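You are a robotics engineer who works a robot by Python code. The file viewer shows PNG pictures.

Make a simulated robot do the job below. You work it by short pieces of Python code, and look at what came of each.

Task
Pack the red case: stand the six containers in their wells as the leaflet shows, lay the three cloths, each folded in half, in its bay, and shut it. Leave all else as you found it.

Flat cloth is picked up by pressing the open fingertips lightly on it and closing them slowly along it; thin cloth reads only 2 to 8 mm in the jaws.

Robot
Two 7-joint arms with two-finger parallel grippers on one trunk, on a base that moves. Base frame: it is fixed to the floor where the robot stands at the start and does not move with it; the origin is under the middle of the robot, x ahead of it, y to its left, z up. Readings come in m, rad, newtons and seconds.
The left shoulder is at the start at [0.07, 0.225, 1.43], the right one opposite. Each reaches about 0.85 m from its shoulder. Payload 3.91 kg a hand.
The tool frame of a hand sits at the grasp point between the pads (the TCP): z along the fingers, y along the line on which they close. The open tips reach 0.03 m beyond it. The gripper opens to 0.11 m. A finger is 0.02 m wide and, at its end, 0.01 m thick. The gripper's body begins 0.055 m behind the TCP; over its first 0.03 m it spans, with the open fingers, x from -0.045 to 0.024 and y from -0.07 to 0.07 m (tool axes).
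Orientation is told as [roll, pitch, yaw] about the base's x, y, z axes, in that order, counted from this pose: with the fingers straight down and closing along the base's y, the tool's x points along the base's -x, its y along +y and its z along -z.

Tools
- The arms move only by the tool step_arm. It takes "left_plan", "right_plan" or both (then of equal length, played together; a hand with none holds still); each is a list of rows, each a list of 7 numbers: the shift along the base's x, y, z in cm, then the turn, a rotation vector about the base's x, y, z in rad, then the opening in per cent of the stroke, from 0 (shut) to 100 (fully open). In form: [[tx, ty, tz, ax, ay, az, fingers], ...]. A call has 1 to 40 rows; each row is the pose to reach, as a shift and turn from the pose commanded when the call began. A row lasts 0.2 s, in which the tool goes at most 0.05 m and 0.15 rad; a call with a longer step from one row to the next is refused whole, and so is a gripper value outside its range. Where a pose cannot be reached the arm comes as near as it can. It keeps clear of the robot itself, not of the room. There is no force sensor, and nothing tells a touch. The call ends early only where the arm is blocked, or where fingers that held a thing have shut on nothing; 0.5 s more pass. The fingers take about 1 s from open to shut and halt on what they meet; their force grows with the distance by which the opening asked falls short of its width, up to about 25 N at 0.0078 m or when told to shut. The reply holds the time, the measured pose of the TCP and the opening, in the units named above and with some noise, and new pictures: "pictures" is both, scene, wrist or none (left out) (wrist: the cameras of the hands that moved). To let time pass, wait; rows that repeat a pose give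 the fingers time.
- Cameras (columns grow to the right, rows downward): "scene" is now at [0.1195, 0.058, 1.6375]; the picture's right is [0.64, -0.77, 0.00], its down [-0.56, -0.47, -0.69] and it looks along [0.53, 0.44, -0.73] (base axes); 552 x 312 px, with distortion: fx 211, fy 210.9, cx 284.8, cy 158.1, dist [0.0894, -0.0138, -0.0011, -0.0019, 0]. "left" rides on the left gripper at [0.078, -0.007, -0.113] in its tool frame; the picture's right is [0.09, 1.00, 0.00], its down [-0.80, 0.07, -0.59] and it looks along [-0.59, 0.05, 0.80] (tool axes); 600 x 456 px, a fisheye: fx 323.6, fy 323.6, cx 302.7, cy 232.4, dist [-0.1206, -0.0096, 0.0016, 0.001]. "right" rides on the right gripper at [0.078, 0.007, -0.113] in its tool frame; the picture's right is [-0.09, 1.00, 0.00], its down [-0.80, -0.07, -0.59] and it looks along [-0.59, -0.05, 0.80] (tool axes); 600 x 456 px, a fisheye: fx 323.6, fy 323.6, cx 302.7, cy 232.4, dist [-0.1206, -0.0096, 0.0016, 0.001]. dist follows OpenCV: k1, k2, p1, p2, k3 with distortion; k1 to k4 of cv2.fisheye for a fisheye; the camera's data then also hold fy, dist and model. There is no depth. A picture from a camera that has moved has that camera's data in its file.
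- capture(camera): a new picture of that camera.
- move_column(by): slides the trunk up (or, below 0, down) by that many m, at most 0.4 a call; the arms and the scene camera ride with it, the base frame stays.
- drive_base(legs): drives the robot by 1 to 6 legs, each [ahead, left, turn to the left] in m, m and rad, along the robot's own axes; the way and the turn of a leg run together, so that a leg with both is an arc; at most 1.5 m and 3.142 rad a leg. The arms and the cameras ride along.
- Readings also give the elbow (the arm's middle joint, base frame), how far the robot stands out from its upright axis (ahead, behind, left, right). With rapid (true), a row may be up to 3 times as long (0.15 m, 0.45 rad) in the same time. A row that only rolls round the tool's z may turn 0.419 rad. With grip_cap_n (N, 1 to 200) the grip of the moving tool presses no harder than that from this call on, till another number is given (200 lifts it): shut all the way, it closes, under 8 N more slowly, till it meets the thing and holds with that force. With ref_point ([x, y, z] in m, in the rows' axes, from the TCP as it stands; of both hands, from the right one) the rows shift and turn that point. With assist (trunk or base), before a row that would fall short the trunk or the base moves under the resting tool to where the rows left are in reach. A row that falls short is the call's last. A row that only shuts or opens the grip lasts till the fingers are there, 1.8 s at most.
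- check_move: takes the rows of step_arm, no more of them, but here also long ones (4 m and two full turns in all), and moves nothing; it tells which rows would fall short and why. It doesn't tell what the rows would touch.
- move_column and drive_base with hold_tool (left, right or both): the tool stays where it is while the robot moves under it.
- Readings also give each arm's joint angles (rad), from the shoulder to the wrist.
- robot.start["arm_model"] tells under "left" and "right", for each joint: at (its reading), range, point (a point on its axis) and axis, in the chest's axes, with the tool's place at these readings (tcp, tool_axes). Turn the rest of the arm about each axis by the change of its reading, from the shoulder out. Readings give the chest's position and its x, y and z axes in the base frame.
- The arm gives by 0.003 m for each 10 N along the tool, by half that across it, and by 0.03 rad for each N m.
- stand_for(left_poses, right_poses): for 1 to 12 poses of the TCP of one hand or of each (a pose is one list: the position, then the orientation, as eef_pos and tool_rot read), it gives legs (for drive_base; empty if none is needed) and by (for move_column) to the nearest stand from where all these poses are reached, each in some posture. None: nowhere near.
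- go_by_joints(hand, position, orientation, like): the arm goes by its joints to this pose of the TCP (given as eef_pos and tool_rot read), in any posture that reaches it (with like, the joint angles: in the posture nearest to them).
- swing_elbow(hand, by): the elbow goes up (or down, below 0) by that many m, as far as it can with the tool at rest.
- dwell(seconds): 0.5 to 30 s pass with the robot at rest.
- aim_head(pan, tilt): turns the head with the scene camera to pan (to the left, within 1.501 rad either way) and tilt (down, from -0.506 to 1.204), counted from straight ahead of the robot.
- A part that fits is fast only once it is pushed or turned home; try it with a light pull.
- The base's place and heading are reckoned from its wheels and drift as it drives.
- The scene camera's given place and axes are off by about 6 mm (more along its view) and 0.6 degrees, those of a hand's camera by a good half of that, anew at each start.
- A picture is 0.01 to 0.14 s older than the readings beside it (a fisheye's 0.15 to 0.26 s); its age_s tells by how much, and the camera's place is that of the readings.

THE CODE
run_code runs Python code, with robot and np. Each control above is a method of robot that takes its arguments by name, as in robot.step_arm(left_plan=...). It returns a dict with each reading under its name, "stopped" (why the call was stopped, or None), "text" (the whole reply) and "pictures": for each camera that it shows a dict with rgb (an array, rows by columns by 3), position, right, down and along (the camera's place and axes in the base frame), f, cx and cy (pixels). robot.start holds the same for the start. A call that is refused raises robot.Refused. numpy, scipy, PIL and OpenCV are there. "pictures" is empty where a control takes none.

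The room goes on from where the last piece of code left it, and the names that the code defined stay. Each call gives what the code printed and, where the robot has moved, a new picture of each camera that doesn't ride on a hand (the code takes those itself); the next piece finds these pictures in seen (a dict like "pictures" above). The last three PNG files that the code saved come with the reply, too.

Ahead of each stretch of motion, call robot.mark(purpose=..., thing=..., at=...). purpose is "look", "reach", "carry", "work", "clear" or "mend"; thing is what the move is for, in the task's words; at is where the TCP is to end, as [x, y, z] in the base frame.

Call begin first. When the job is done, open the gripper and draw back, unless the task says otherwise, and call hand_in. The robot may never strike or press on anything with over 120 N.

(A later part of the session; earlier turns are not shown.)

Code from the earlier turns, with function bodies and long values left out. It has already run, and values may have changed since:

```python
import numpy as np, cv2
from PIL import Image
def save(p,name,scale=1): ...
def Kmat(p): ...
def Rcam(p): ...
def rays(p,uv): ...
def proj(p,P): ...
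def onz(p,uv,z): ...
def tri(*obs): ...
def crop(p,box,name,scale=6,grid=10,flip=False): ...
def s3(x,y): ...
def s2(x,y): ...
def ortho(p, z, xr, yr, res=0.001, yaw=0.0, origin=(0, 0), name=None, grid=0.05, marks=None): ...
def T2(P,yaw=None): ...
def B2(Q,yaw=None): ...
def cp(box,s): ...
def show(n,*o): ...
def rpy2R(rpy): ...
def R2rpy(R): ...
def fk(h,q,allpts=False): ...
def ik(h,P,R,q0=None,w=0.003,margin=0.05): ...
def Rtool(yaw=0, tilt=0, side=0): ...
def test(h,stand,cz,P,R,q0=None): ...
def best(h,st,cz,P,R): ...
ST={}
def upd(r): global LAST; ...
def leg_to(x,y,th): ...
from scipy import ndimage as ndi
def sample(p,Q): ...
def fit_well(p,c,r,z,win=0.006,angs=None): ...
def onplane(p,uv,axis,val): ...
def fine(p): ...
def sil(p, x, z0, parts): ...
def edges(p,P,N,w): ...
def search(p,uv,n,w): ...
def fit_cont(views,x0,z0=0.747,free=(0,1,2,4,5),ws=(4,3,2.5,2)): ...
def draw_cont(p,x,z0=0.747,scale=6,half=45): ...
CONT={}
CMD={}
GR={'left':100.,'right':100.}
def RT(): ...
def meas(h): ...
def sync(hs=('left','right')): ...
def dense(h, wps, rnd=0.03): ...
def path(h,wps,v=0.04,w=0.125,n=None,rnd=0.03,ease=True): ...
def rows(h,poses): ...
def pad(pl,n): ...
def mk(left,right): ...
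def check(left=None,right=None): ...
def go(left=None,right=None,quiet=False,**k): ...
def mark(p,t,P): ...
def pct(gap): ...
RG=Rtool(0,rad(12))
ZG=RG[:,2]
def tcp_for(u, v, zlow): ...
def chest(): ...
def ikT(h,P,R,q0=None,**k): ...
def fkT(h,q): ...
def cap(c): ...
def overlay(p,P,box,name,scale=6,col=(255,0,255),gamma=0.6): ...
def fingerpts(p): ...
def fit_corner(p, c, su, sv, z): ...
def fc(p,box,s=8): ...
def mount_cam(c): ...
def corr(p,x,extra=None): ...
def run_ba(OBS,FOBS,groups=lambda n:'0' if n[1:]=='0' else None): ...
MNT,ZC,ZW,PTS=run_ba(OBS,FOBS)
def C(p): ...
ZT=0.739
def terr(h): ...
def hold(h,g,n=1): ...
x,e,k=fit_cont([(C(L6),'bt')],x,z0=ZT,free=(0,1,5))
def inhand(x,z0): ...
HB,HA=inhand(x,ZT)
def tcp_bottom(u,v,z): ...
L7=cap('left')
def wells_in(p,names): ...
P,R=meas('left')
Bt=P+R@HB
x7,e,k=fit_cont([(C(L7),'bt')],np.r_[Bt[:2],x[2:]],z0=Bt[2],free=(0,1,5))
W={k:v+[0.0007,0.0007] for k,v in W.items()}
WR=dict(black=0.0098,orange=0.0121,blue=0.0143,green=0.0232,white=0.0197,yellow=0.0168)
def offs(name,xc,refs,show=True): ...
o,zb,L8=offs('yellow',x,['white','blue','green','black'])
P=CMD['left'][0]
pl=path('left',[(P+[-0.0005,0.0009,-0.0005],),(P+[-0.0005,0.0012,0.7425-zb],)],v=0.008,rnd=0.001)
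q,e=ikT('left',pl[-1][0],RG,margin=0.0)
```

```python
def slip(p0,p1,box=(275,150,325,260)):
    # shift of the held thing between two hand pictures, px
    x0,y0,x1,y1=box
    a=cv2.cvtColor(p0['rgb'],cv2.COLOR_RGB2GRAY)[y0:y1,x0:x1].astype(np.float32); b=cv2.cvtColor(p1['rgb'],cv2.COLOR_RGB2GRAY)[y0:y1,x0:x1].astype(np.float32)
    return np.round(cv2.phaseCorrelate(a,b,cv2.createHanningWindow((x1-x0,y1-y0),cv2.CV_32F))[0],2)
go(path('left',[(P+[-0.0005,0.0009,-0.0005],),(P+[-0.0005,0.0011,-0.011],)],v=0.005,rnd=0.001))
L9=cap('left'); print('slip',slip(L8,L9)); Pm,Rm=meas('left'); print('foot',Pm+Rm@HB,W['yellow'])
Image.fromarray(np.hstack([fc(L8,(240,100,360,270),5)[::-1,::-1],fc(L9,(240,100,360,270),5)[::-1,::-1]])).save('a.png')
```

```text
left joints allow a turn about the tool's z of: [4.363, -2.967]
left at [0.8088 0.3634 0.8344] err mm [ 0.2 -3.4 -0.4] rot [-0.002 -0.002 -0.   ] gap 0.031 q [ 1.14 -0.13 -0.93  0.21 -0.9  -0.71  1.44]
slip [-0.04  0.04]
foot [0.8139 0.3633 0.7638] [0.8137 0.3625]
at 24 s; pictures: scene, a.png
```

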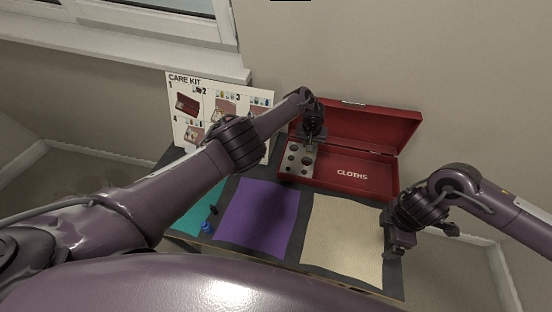

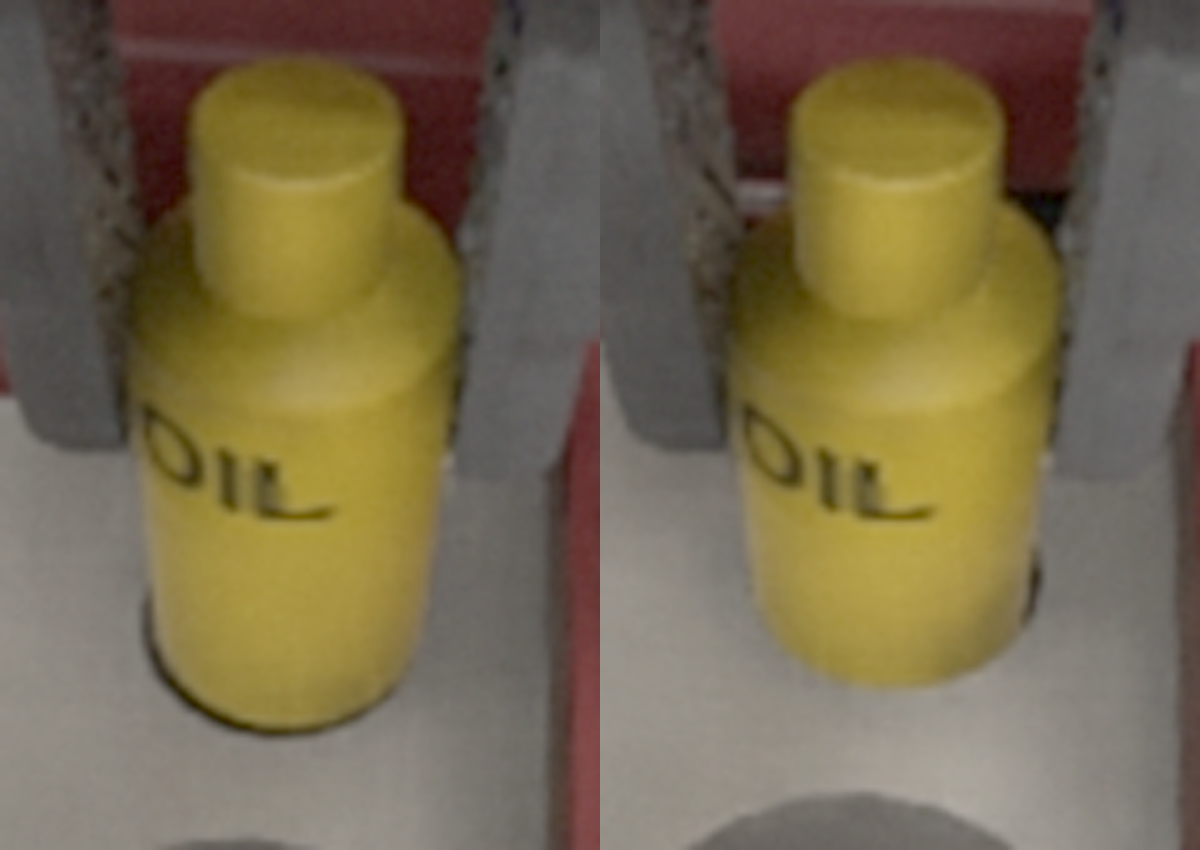

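```python
P=CMD['left'][0]
go(path('left',[(P+[0.0005,-0.0008,-0.002],),(P+[0.0005,-0.0008,0.742-0.7638],)],v=0.008,rnd=0.001))
L10=cap('left'); print('slip',slip(L8,L10)); Pm,Rm=meas('left'); print('foot',Pm+Rm@HB,W['yellow'])
print(wells_in(L10,['white','blue','green']))
save(L10['rgb'][::-1,::-1],'a.png',2)
```

```text
left joints allow a turn about the tool's z of: [4.189, -2.967]
left at [0.8088 0.3618 0.8157] err mm [-0.3 -4.2  2.7] rot [ 0.    -0.004  0.   ] gap 0.031 q [ 1.08 -0.15 -0.74  0.19 -0.71 -0.83  1.2 ]
slip [0.05 0.34]
foot [0.814  0.3619 0.7451] [0.8137 0.3625]
   white [0.8144 0.4284] d mm [ 0.3 -0.1] r 0.0197 0.0001 72
   blue [0.7605 0.4287] d mm [0.3 0.1] r 0.0143 3e-05 72
   green [0.7603 0.3627] d mm [ 0.4 -0. ] r 0.0233 3e-05 72
{'white': array([0.8144, 0.4284]), 'blue': array([0.7605, 0.4287]), 'green': array([0.7603, 0.3627])}
at 25 s; pictures: scene, a.png
```

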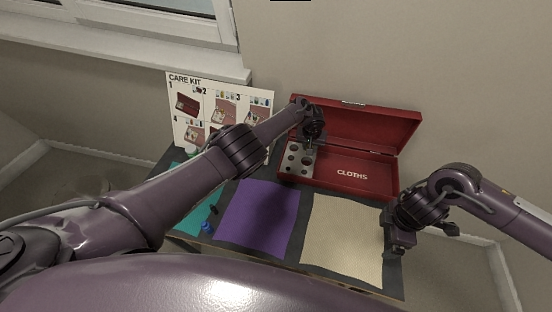

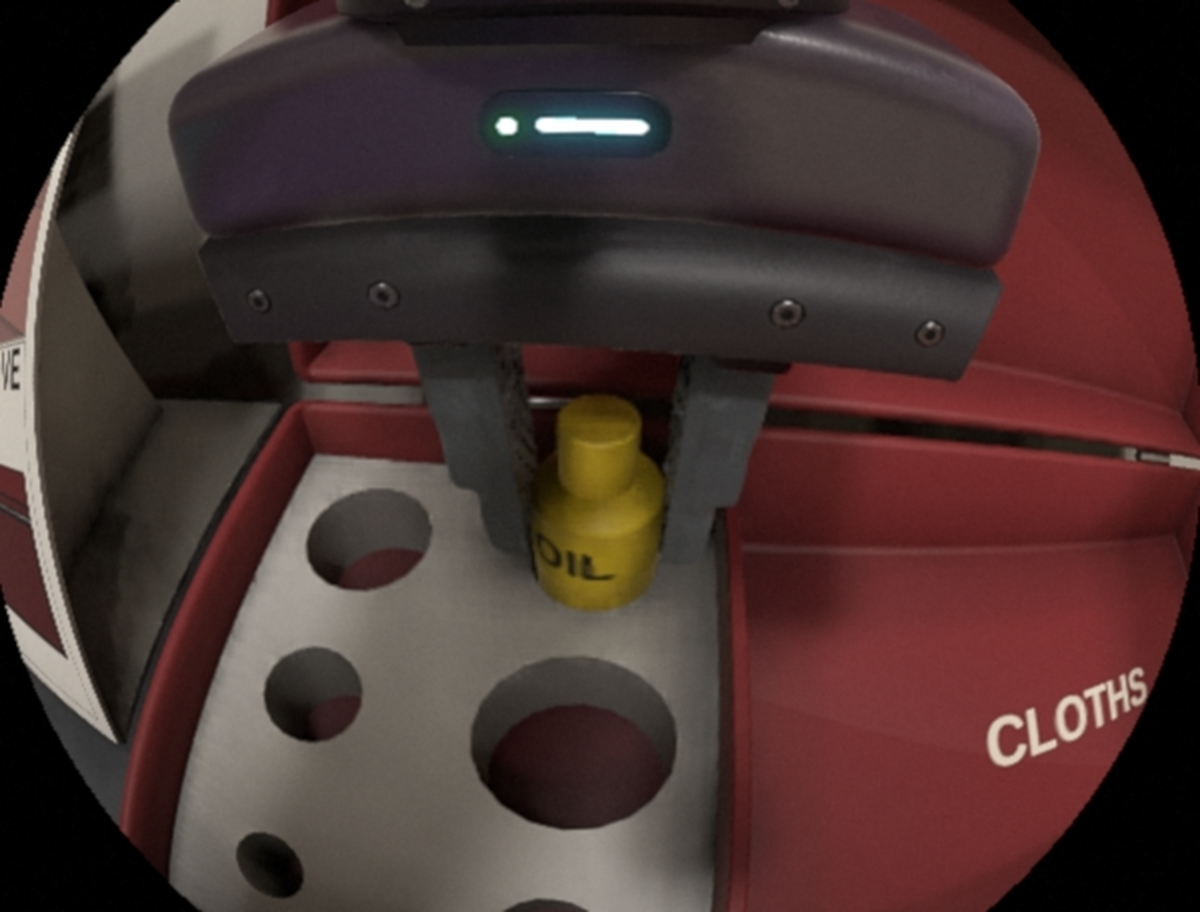

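```python
p=C(L10)
for z in (0.740,0.742,0.744,0.746):
    # far arc of the well's floor: look for the red-to-grey edge
    a=np.linspace(-0.7,0.7,15); rr=np.arange(0.017,0.029,0.0001)
    Q=np.stack([0.7603+np.cos(a)[:,None]*rr,0.3627+np.sin(a)[:,None]*rr,np.full((15,len(rr)),z)],-1)
    s=sample(p,Q); g=ndi.gaussian_filter1d(s[...,1],5,axis=1,order=1,mode='nearest')
    print(z,np.median(rr[g.argmax(1)]))
```

```text
0.74 0.024999999999999953
0.742 0.024199999999999958
0.744 0.023299999999999963
0.746 0.02239999999999997
at 25 s; pictures: none, as the robot has not moved
```

```python
def release_and_reach(name,gap_rel,nxt,wps,gap_next,up=0.055):
    P=CMD['left'][0]
    mark('clear',name+' container',P+[0,0,up])
    g=pct(gap_rel)
    pl=[(P,RG,g)]; old=GR['left']; GR['left']=g
    pl+=path('left',[(P+[0,0,up],RG,g)],v=0.025,ease=False); GR['left']=old
    r=go(pl,quiet=True)
    if r['bad']: return r
    mark('reach',nxt+' container',wps[-1])
    pl=path('left',[(w,RG,pct(gap_next)) for w in wps],rnd=0.06,v=0.045)
    return go(pl)
Pw=tcp_for(0.6655,0.640,ZT+0.048)
r=release_and_reach('yellow',0.038,'white',[(0.77,0.375,0.90),(0.665,0.46,0.905),Pw-0.06*ZG],0.058)
L11=cap('left')
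x,e,k=fit_cont([(C(L11),'sbt')],CONT['white'],z0=ZT); print(x,e,k)
save(L11['rgb'][::-1,::-1],'a.png',2); Image.fromarray(draw_cont(C(L11),x,ZT,half=70,scale=5)).save('b.png')
```

```text
left joints allow a turn about the tool's z of: [5.76, -2.967]
left joints allow a turn about the tool's z of: [0.0, -4.363]
left at [0.6468 0.6395 0.8776] err mm [-2.  -0.5  0.5] rot [ 0.002 -0.002 -0.001] gap 0.058 q [ 0.24 -0.09  0.55  1.66 -1.01 -1.68  0.46]
[0.667  0.642  0.0193 0.06   0.011  0.0798] 0.18711065551836692 45
at 31 s; pictures: scene, a.png, b.png
```

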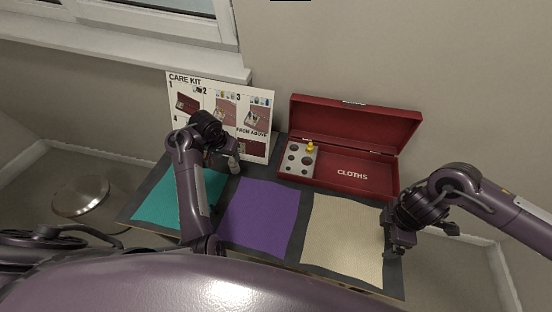

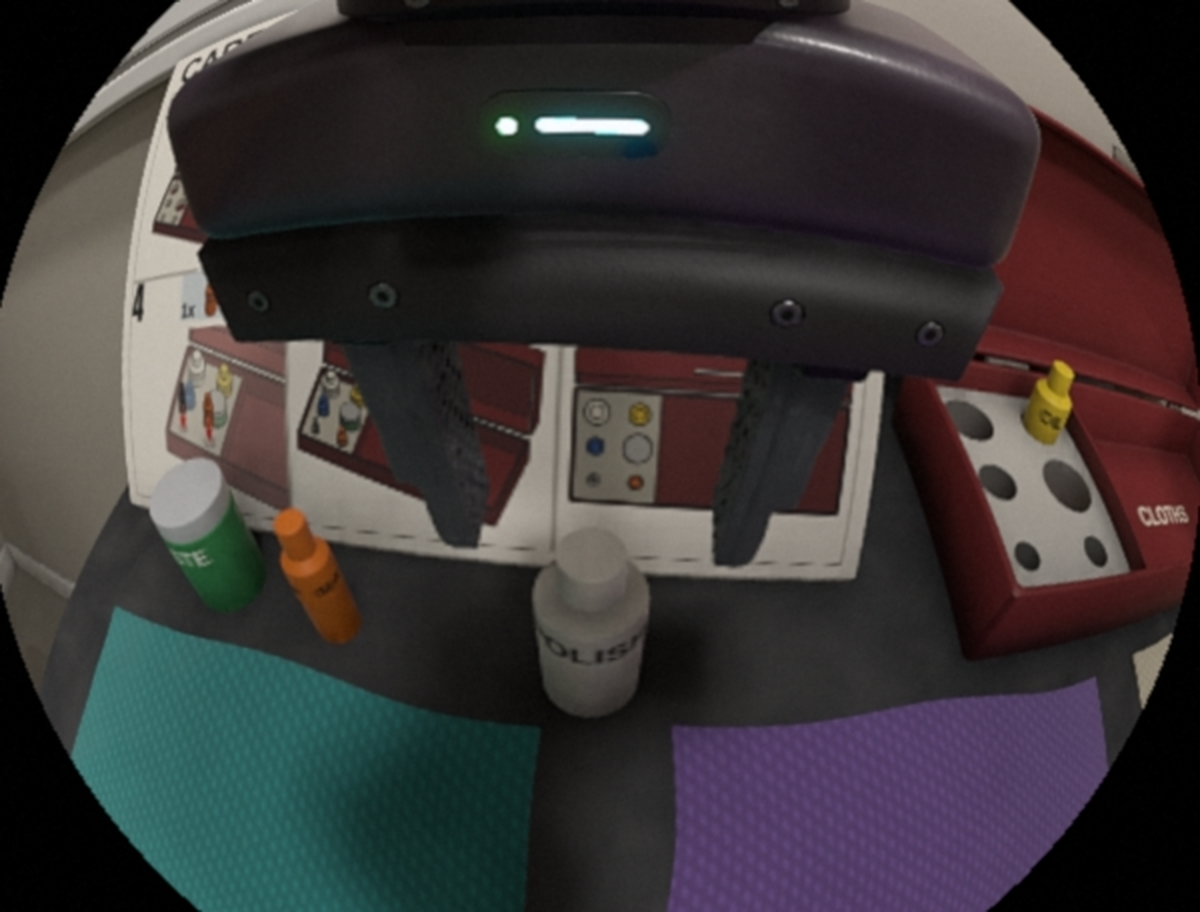

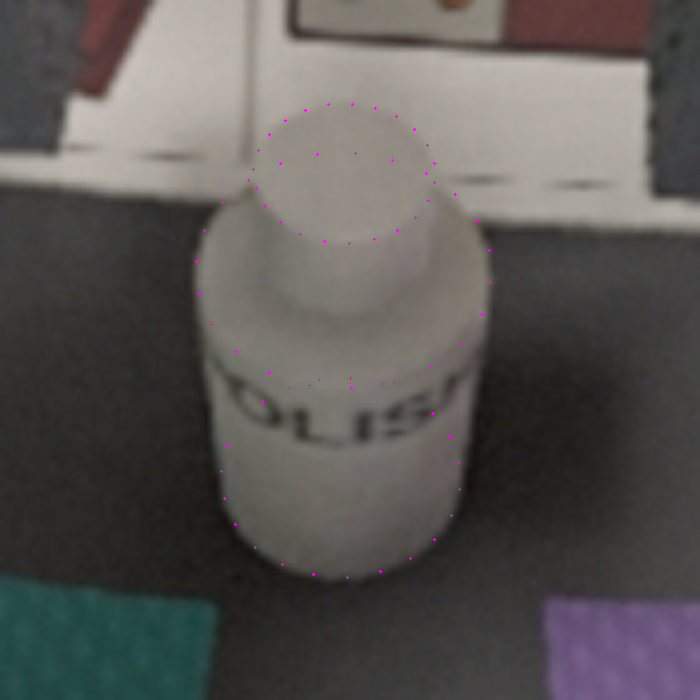

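```python
def grasp(name,x,hgrip,cap_n=15):
    global HB,HA
    Pg=tcp_for(x[0],x[1],ZT+hgrip)
    mark('reach',name+' container',Pg)
    pl=path('left',[(Pg-terr('left'),)],v=0.025)
    pl+=[(pl[-1][0],pl[-1][1],0)]
    r=go(pl,grip_cap_n=cap_n)
    p=cap('left')
    xx,e,k=fit_cont([(C(p),'bt')],x,z0=ZT,free=(0,1,5)); print('in hand',xx,e,k)
    HB,HA=inhand(xx,ZT); print(HB,HA)
    Image.fromarray(draw_cont(C(p),xx,ZT,half=80,scale=5)).save('c.png')
    return xx,p
xw,Lg=grasp('white',x,0.046)
Ph=tcp_bottom(*W['white'],ZW+0.012)+[0,0.003,0]; P=CMD['left'][0]
pl=path('left',[(P+[-0.005,0,0.085],),((0.675,0.455,0.905),),(Ph+[0,0,0.04],),(Ph,)],rnd=0.06,v=0.045); print(len(pl)); check(pl)
```

```text
left joints allow a turn about the tool's z of: [4.712, -4.014]
left at [0.6633 0.6418 0.8165] err mm [-1.6 -0.7  0.6] rot [-0.002  0.001 -0.   ] gap 0.0371 q [ 0.19  0.12  0.34  1.45 -0.88 -1.42  0.55]
in hand [0.6674 0.6418 0.0193 0.06   0.011  0.0804] 0.20144769097517345 25
[0.0119 0.0001 0.0767] [-0.2065 -0.002  -0.9784]
11
every row is in reach
at 34 s; pictures: scene, c.png
```

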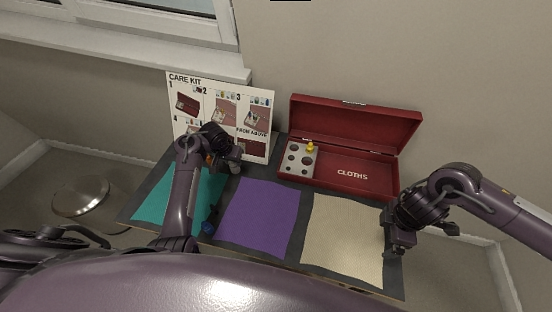

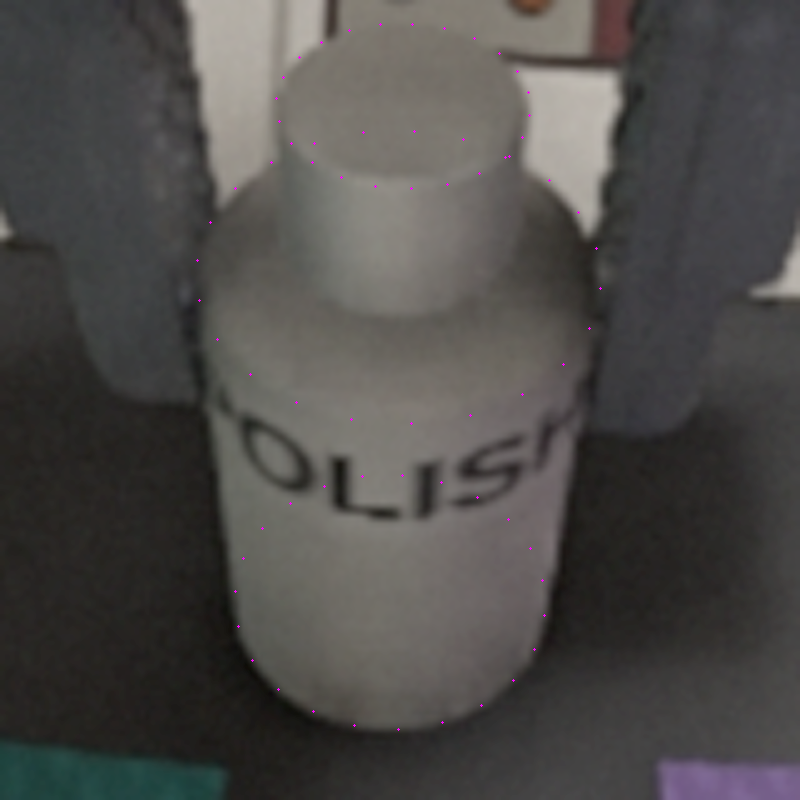

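```python
def offs(name,xc,refs,pg=None):
    p=cap('left'); d=[]
    for n in refs:
        c,r_,e,k=fit_well(C(p),W[n],WR[n],ZW,win=0.004)
        if k>45 and abs(r_-WR[n])<0.0005: d.append(c-W[n])
    dd=np.median(d,0) if d else np.zeros(2)
    P,R=meas('left'); Bt=P+R@HB
    xx,e,k=fit_cont([(C(p),'bt')],np.r_[Bt[:2],xc[2:]],z0=Bt[2],free=(0,1),ws=(2,1.5))
    o=W[name]+dd-Bt[:2]
    print('wells shift',(1000*dd).round(1),len(d),'foot',Bt,'outline vs grasp',(1000*(xx[:2]-Bt[:2])).round(1),'to go mm',(1000*o).round(2),'slip',slip(pg,p) if pg else None)
    save(p['rgb'][::-1,::-1],'a.png',2); Image.fromarray(draw_cont(C(p),np.r_[Bt[:2],xc[2:]],Bt[2],half=80,scale=5)).save('b.png')
    return o,Bt[2],p
mark('carry','white container',tcp_bottom(*W['white'],0.745))
go(pl)
o,zb,Lh=offs('white',xw,['blue','green','black'],Lg)
```

```text
left joints allow a turn about the tool's z of: [5.585, -3.491]
left at [0.8081 0.4319 0.8621] err mm [-1.8  0.4 -0.2] rot [-0.  0.  0.] gap 0.0371 q [ 1.26  0.13 -1.48  0.57 -1.13 -0.28  1.94]
wells shift [0.3 0. ] 2 foot [0.8123 0.432  0.7846] outline vs grasp [-0.1 -0.2] to go mm [ 2.11 -3.42] slip [-0.09  0.3 ]
at 39 s; pictures: scene, a.png, b.png
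```

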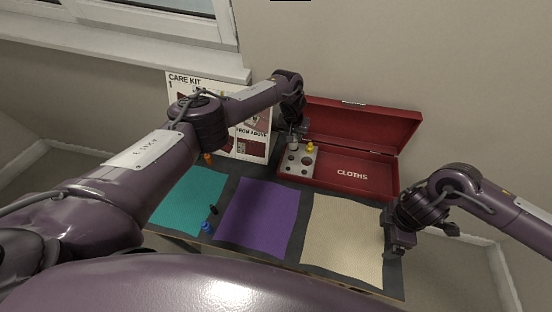

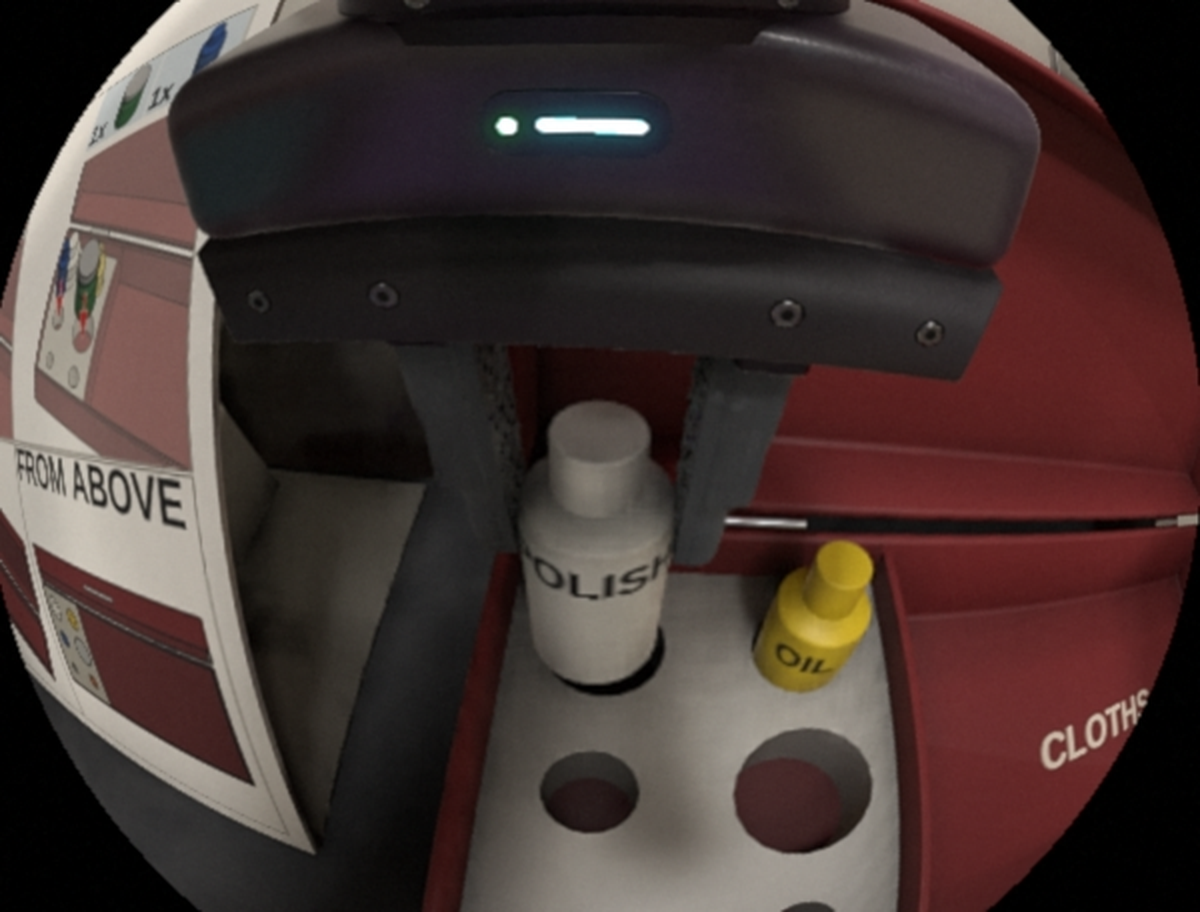

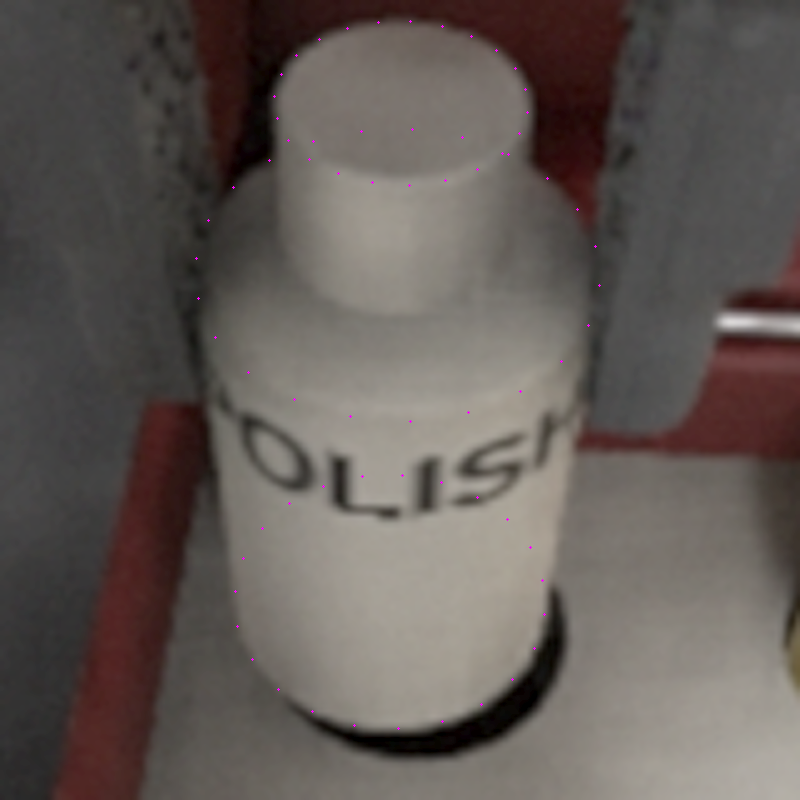

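```python
BIAS=np.array([0.0004,0])
def align(o,zb):
    P=CMD['left'][0]; o=o+BIAS
    return go(path('left',[(P+[o[0],o[1],-0.003],),(P+[o[0],o[1],ZW+0.003-zb],)],v=0.008,rnd=0.002))
def insert(name,o,zb,pg):
    P=CMD['left'][0]; o=o+BIAS
    go(path('left',[(P+[o[0],o[1],-0.0005],),(P+[o[0],o[1],-0.010],)],v=0.005,rnd=0.001))
    p=cap('left'); Pm,Rm=meas('left'); Bt=Pm+Rm@HB; s=slip(pg,p); print('entered: foot',Bt,W[name],'slip',s)
    if abs(Bt[2]-(zb-0.010))>0.0015 or np.abs(s).max()>1.2:
        print('CAUGHT?'); save(p['rgb'][::-1,::-1],'a.png',2); return False
    P=CMD['left'][0]
    go(path('left',[(P+[0,0,0.7447-Bt[2]],)],v=0.009))
    p=cap('left'); Pm,Rm=meas('left'); Bt=Pm+Rm@HB; print('down: foot',Bt,W[name],'slip',slip(pg,p))
    save(p['rgb'][::-1,::-1],'a.png',2); return True
align(o,zb)
o,zb,Lh=offs('white',xw,['blue','green','black'],Lg)
if np.linalg.norm(o+BIAS)<0.0015: insert('white',o,zb,Lh)
```

```text
left joints allow a turn about the tool's z of: [5.585, -3.491]
left at [0.8097 0.4276 0.8531] err mm [-2.7 -0.4 -0.4] rot [-0.  0.  0.] gap 0.0371 q [ 1.25  0.08 -1.49  0.5  -1.1  -0.27  1.91]
wells shift [ 0.6 -0.1] 2 foot [0.814  0.4277 0.7756] outline vs grasp [ 0.3 -0.1] to go mm [0.79 0.73] slip [-0.07  0.47]
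left joints allow a turn about the tool's z of: [5.585, -3.316]
left at [0.812  0.428  0.8439] err mm [-1.6 -0.7  0.4] rot [-0.     0.001  0.   ] gap 0.0371 q [ 1.24  0.04 -1.5   0.4  -1.08 -0.24  1.86]
entered: foot [0.8162 0.4281 0.7664] [0.8141 0.4286] slip [0.01 0.01]
left joints allow a turn about the tool's z of: [4.538, -1.396]
left at [0.8119 0.4276 0.8227] err mm [-1.7 -1.1  0.9] rot [-0.002  0.001 -0.   ] gap 0.0371 q [ 1.22 -0.11 -1.47  0.1  -1.01 -0.2   1.71]
down: foot [0.8161 0.4276 0.7452] [0.8141 0.4286] slip [-0.06  0.12]
at 43 s; pictures: scene, b.png, a.png
```

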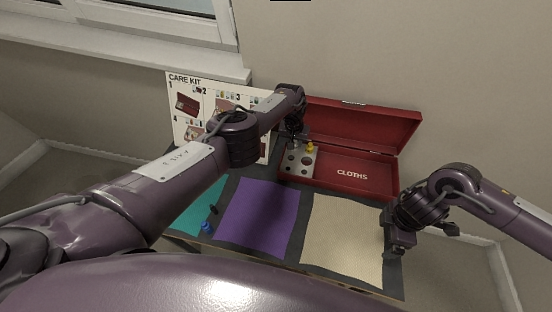

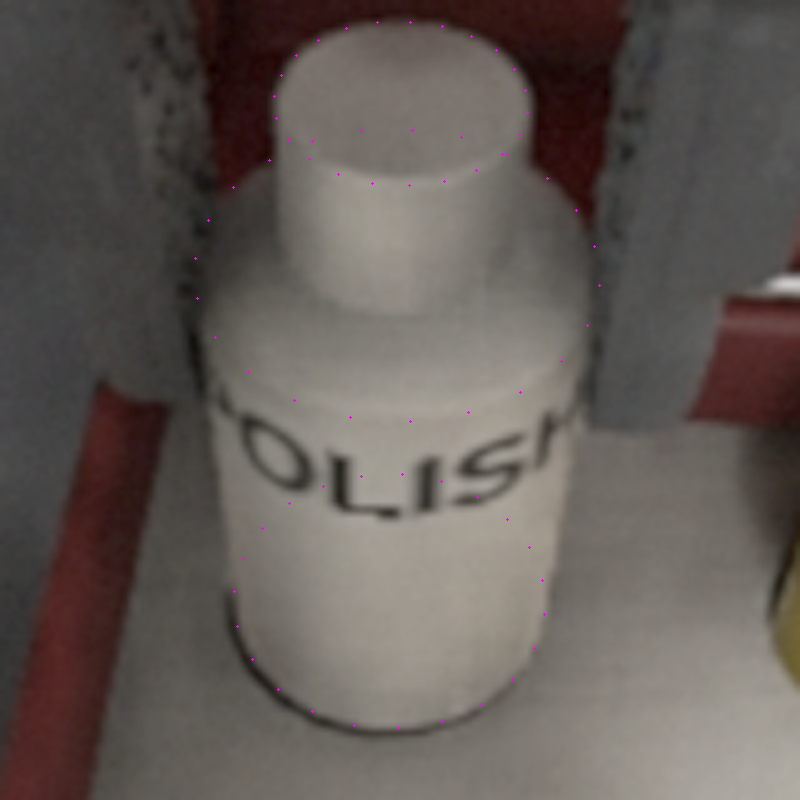

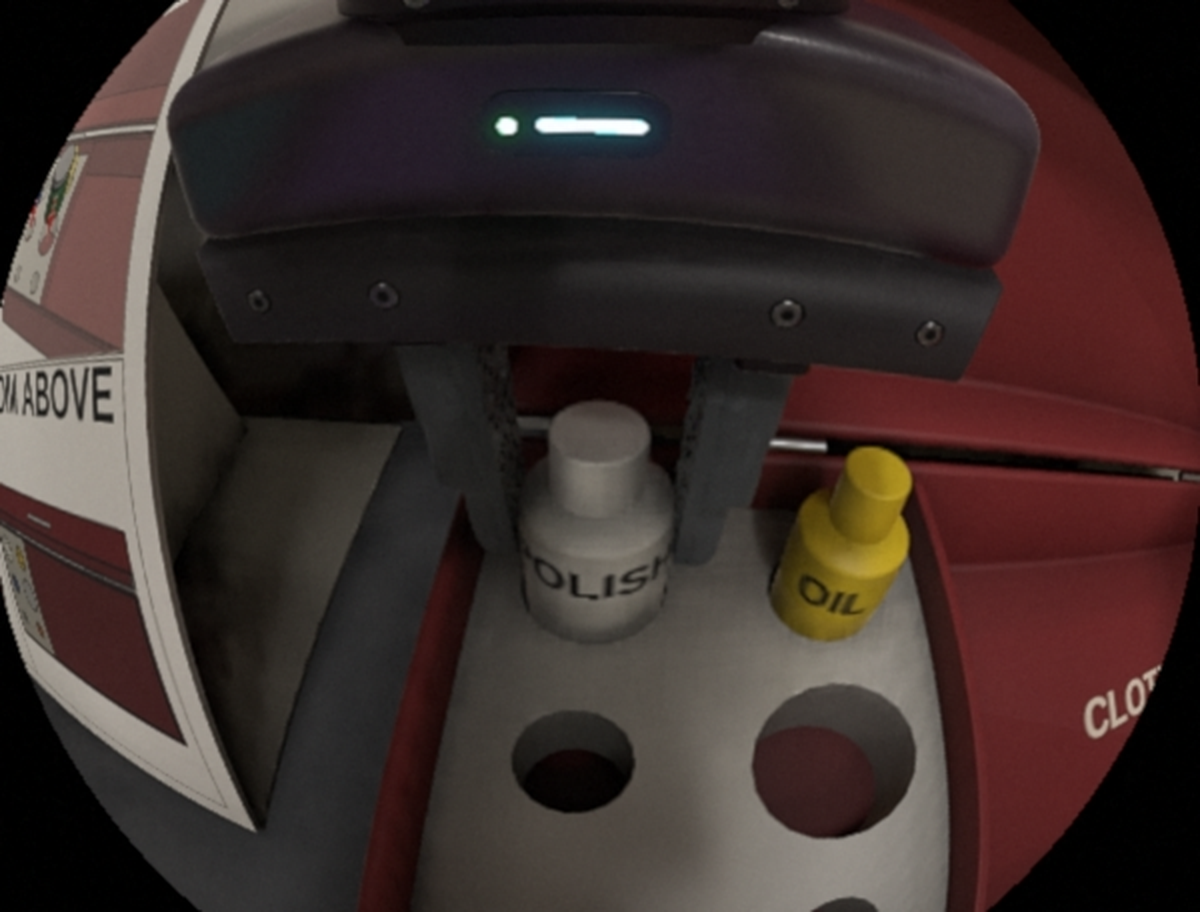

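```python
Pg=tcp_for(0.688,0.8285,ZT+0.045)
r=release_and_reach('white',0.044,'green',[(0.76,0.425,0.90),(0.665,0.46,0.905),(0.66,0.70,0.90),Pg-0.055*ZG],0.066)
Lp=cap('left')
x,e,k=fit_cont([(C(Lp),'sbt')],CONT['green'],z0=ZT); print(x,e,k)
save(Lp['rgb'][::-1,::-1],'a.png',2); Image.fromarray(draw_cont(C(Lp),x,ZT,half=70,scale=5)).save('b.png')
```

```text
left joints allow a turn about the tool's z of: [5.585, -3.491]
left joints allow a turn about the tool's z of: [4.887, -1.571]
left at [0.6711 0.8278 0.8702] err mm [-1.3 -0.7  1. ] rot [-0.     0.001  0.   ] gap 0.0659 q [ 1.1   1.15 -1.4   1.14 -1.04 -0.05  1.53]
[0.6909 0.8277 0.0228 0.045  0.0247 0.0575] 0.23765738531421865 45
at 48 s; pictures: scene, a.png, b.png
```

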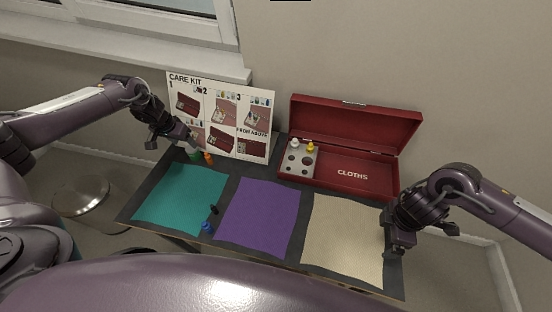

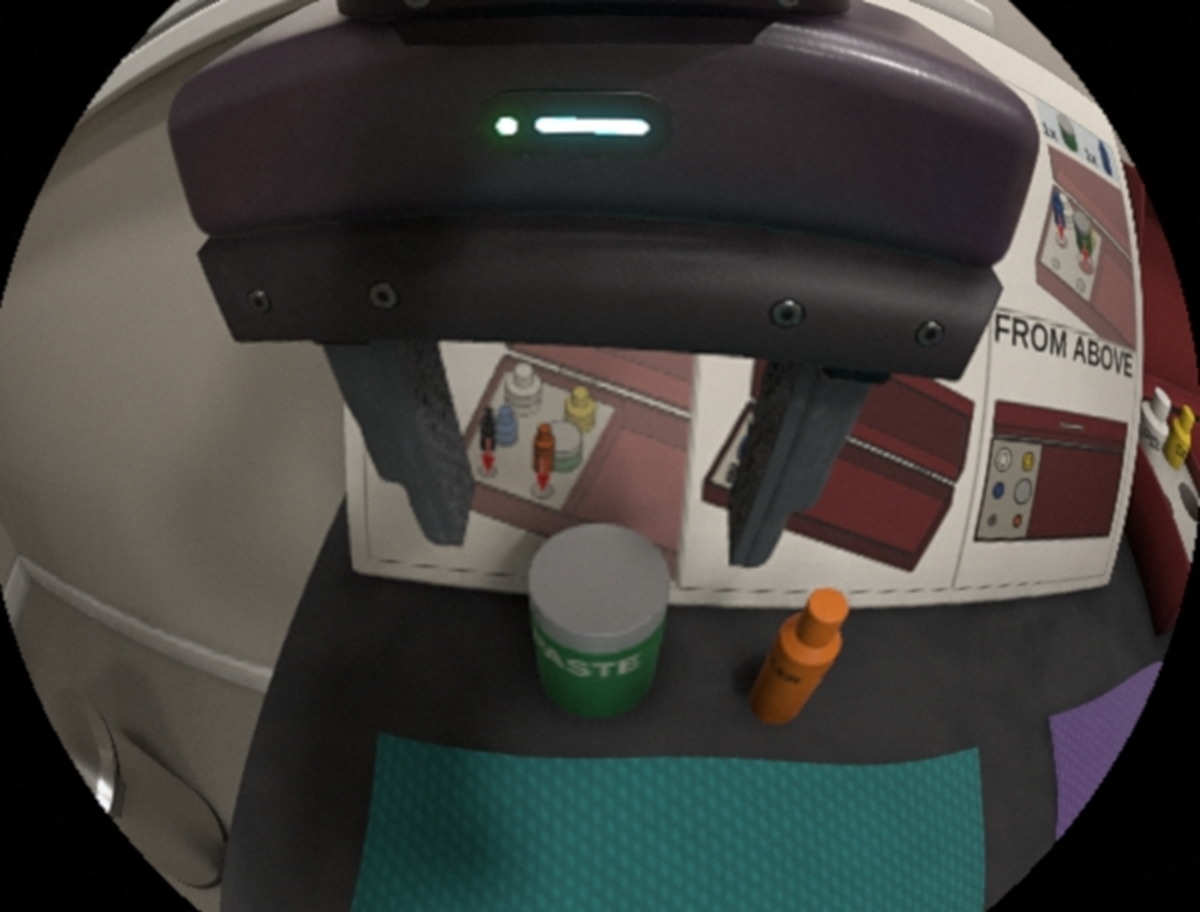

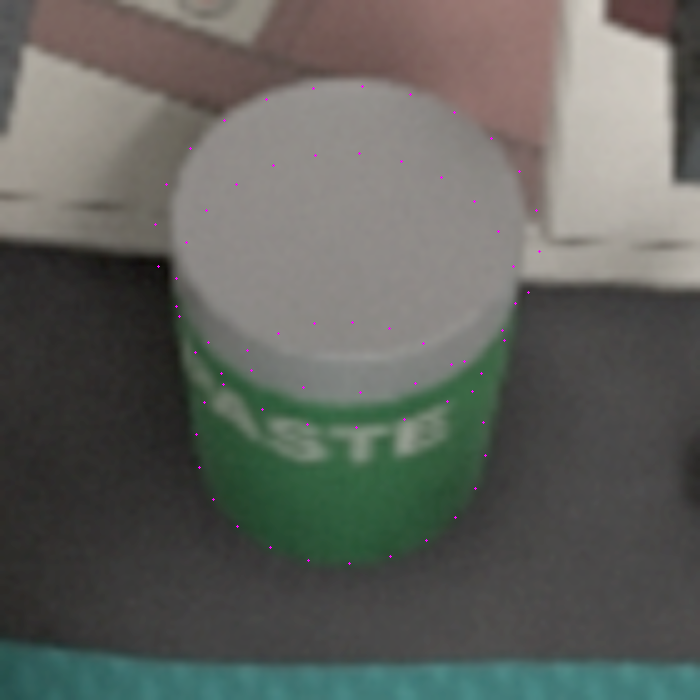

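```python
x=np.array([0.6905,0.8277,0.0228,0.048,0.0224,0.0622])
x,e,k=fit_cont([(C(Lp),'sbt')],x,z0=ZT,free=(0,1,5),ws=(2.5,2,1.5)); print(x,e,k)
xg,Lg=grasp('green',x,0.0455)
Ph=tcp_bottom(*W['green'],ZW+0.012)+[0.001,0.001,0]; P=CMD['left'][0]
pl=path('left',[(P+[-0.012,0,0.09],),((0.67,0.46,0.905),),(Ph+[-0.003,0,0.04],),(Ph,)],rnd=0.06,v=0.045); print(len(pl)); check(pl)
```

```text
[0.6908 0.8277 0.0228 0.048  0.0224 0.0613] 0.19482894733770578 44
left joints allow a turn about the tool's z of: [5.061, -6.109]
left at [0.6862 0.8277 0.8156] err mm [-1.7 -0.7  0.7] rot [-0.     0.     0.002] gap 0.0443 q [ 1.06  1.   -1.47  0.92 -0.93  0.01  1.48]
in hand [0.6893 0.8278 0.0228 0.048  0.0224 0.0622] 0.2814573450030869 25
[0.0128 0.0001 0.0756] [-0.2075  0.     -0.9782]
15
every row is in reach
at 51 s; pictures: scene, c.png
```

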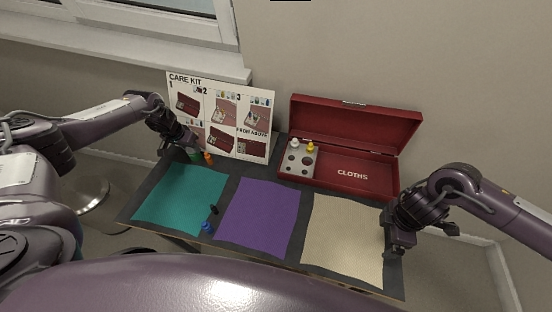

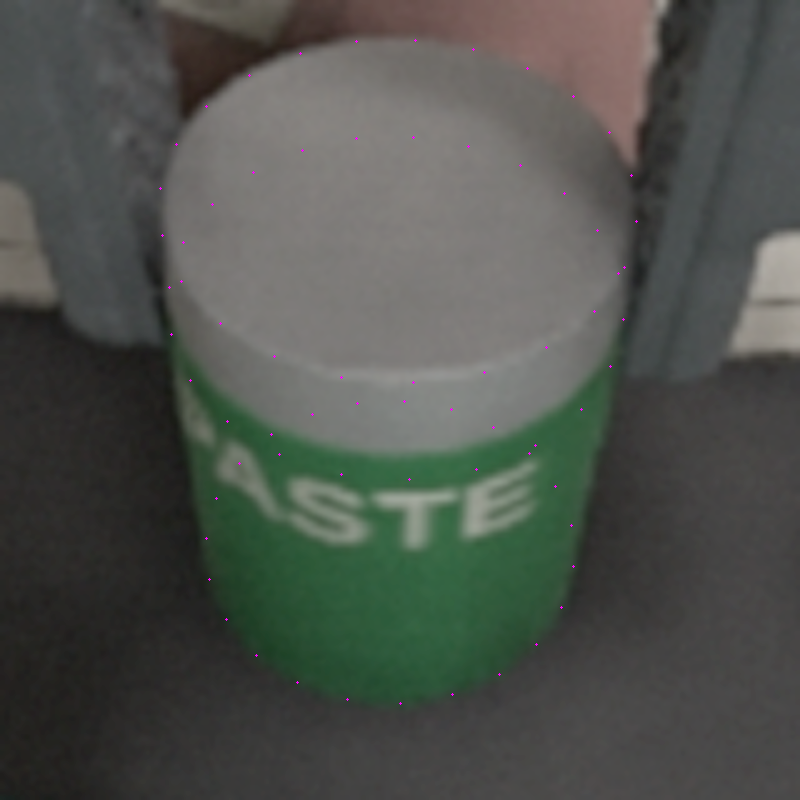

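```python
mark('carry','green container',tcp_bottom(*W['green'],0.745))
go(pl)
o,zb,Lh=offs('green',xg,['blue','orange','black'],Lg)
align(o,zb)
o,zb,Lh=offs('green',xg,['blue','orange','black'],Lg)
if np.linalg.norm(o+BIAS)<0.0015: insert('green',o,zb,Lh)
```

```text
left joints allow a turn about the tool's z of: [5.934, -2.967]
left at [0.7558 0.3634 0.8623] err mm [-1.9 -0.2  0.9] rot [0.002 0.    0.001] gap 0.0439 q [ 1.26  0.14 -1.55  0.87 -1.17 -0.36  2.24]
wells shift [0.3 0.6] 3 foot [0.759  0.3637 0.7857] outline vs grasp [ 0.  -0.2] to go mm [ 1.19 -0.36] slip [ 0.17 -0.18]
left joints allow a turn about the tool's z of: [5.934, -2.967]
left at [0.7569 0.3631 0.8517] err mm [-2.4 -0.2  0.2] rot [0.002 0.    0.001] gap 0.0439 q [ 1.24  0.12 -1.56  0.83 -1.15 -0.35  2.21]
wells shift [-0.6 -0. ] 3 foot [0.76   0.3634 0.7751] outline vs grasp [ 0.2 -0. ] to go mm [-0.77 -0.68] slip [ 0.13 -0.1 ]
left joints allow a turn about the tool's z of: [5.934, -2.967]
left at [0.7567 0.3616 0.8422] err mm [-2.3 -1.   0.7] rot [ 0.002 -0.002  0.001] gap 0.0439 q [ 1.23  0.11 -1.57  0.81 -1.13 -0.35  2.2 ]
entered: foot [0.76   0.3619 0.7656] [0.7599 0.3627] slip [ 0.02 -0.12]
left joints allow a turn about the tool's z of: [5.76, -2.793]
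left at [0.7571 0.3617 0.8222] err mm [-1.8 -0.9  1.6] rot [-0.  0.  0.] gap 0.0439 q [ 1.2   0.08 -1.58  0.74 -1.08 -0.34  2.15]
down: foot [0.7603 0.3618 0.7456] [0.7599 0.3627] slip [0.32 0.11]
at 58 s; pictures: scene, b.png, a.png
```

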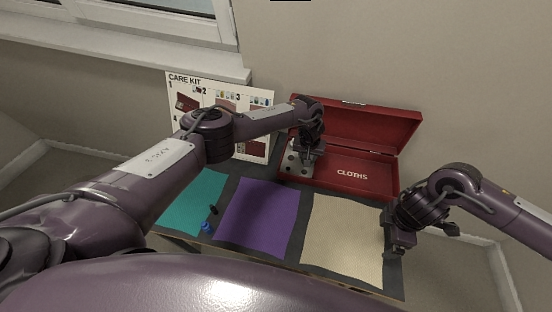

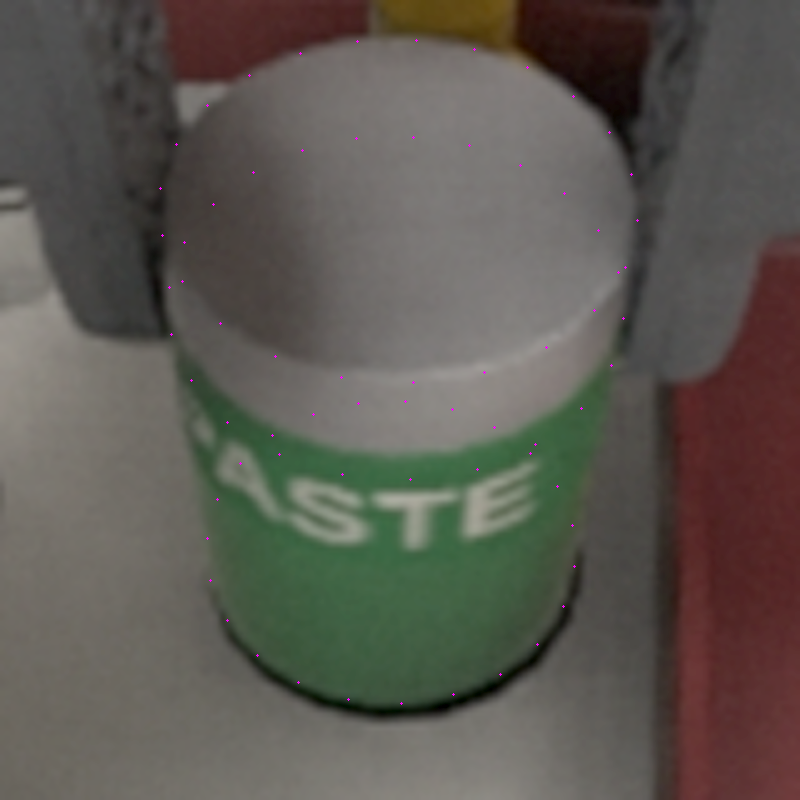

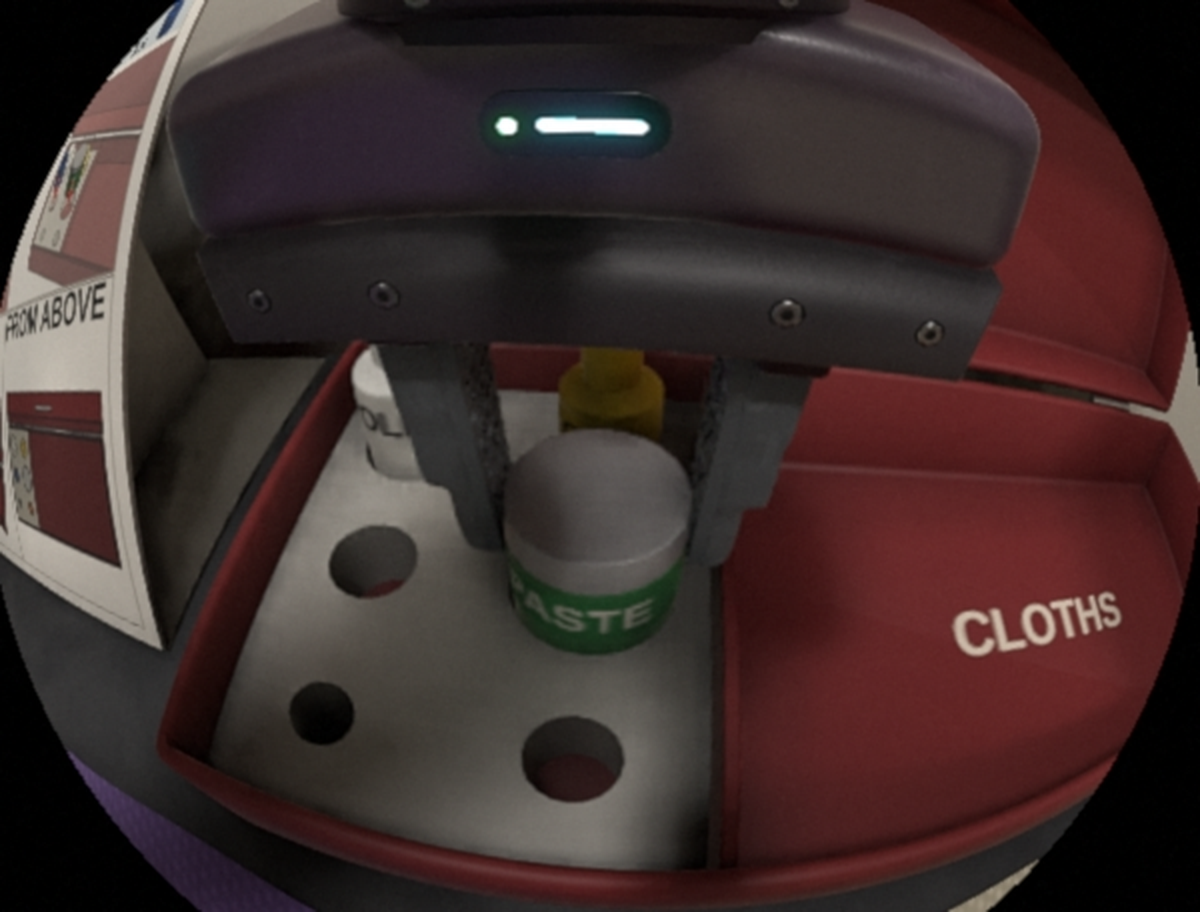

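```python
Pg=tcp_for(0.419,0.635,ZT+0.038)
wps=[(0.70,0.39,0.885),(0.50,0.58,0.88),Pg-0.055*ZG]
P=CMD['left'][0]
pl=path('left',[(P+[0,0,0.045],)]+[(w,) for w in wps]+[(Pg,)],rnd=0.06,v=0.045); check(pl)
```

```text
every row is in reach
at 58 s; pictures: scene
```

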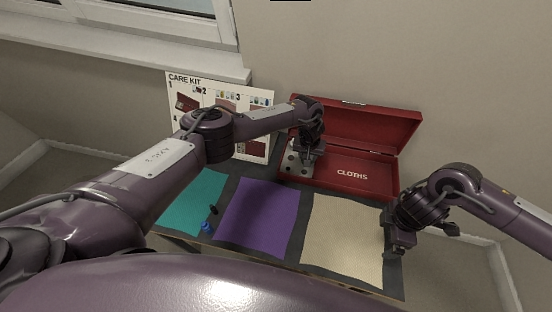

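```python
r=release_and_reach('green',0.051,'blue',wps,0.046,up=0.045)
Lp=cap('left')
x,e,k=fit_cont([(C(Lp),'sbt')],CONT['blue'],z0=ZT,ws=(6,4,3,2)); print(x,e,k)
save(Lp['rgb'][::-1,::-1],'a.png',2); Image.fromarray(draw_cont(C(Lp),x,ZT,half=70,scale=5)).save('b.png')
print(ST['left_elbow'])
```

```text
left joints allow a turn about the tool's z of: [5.934, -2.967]
left joints allow a turn about the tool's z of: [4.887, -1.047]
left at [0.4016 0.6359 0.8629] err mm [-1.8  0.9  0.7] rot [-0.     0.     0.002] gap 0.0461 q [ 0.83  1.66 -1.68  2.36 -0.64 -0.6   1.96]
[0.4197 0.6355 0.0137 0.057  0.0081 0.0715] 0.2869984671789842 45
[-0.022, 0.869, 1.286]
at 63 s; pictures: scene, a.png, b.png
```

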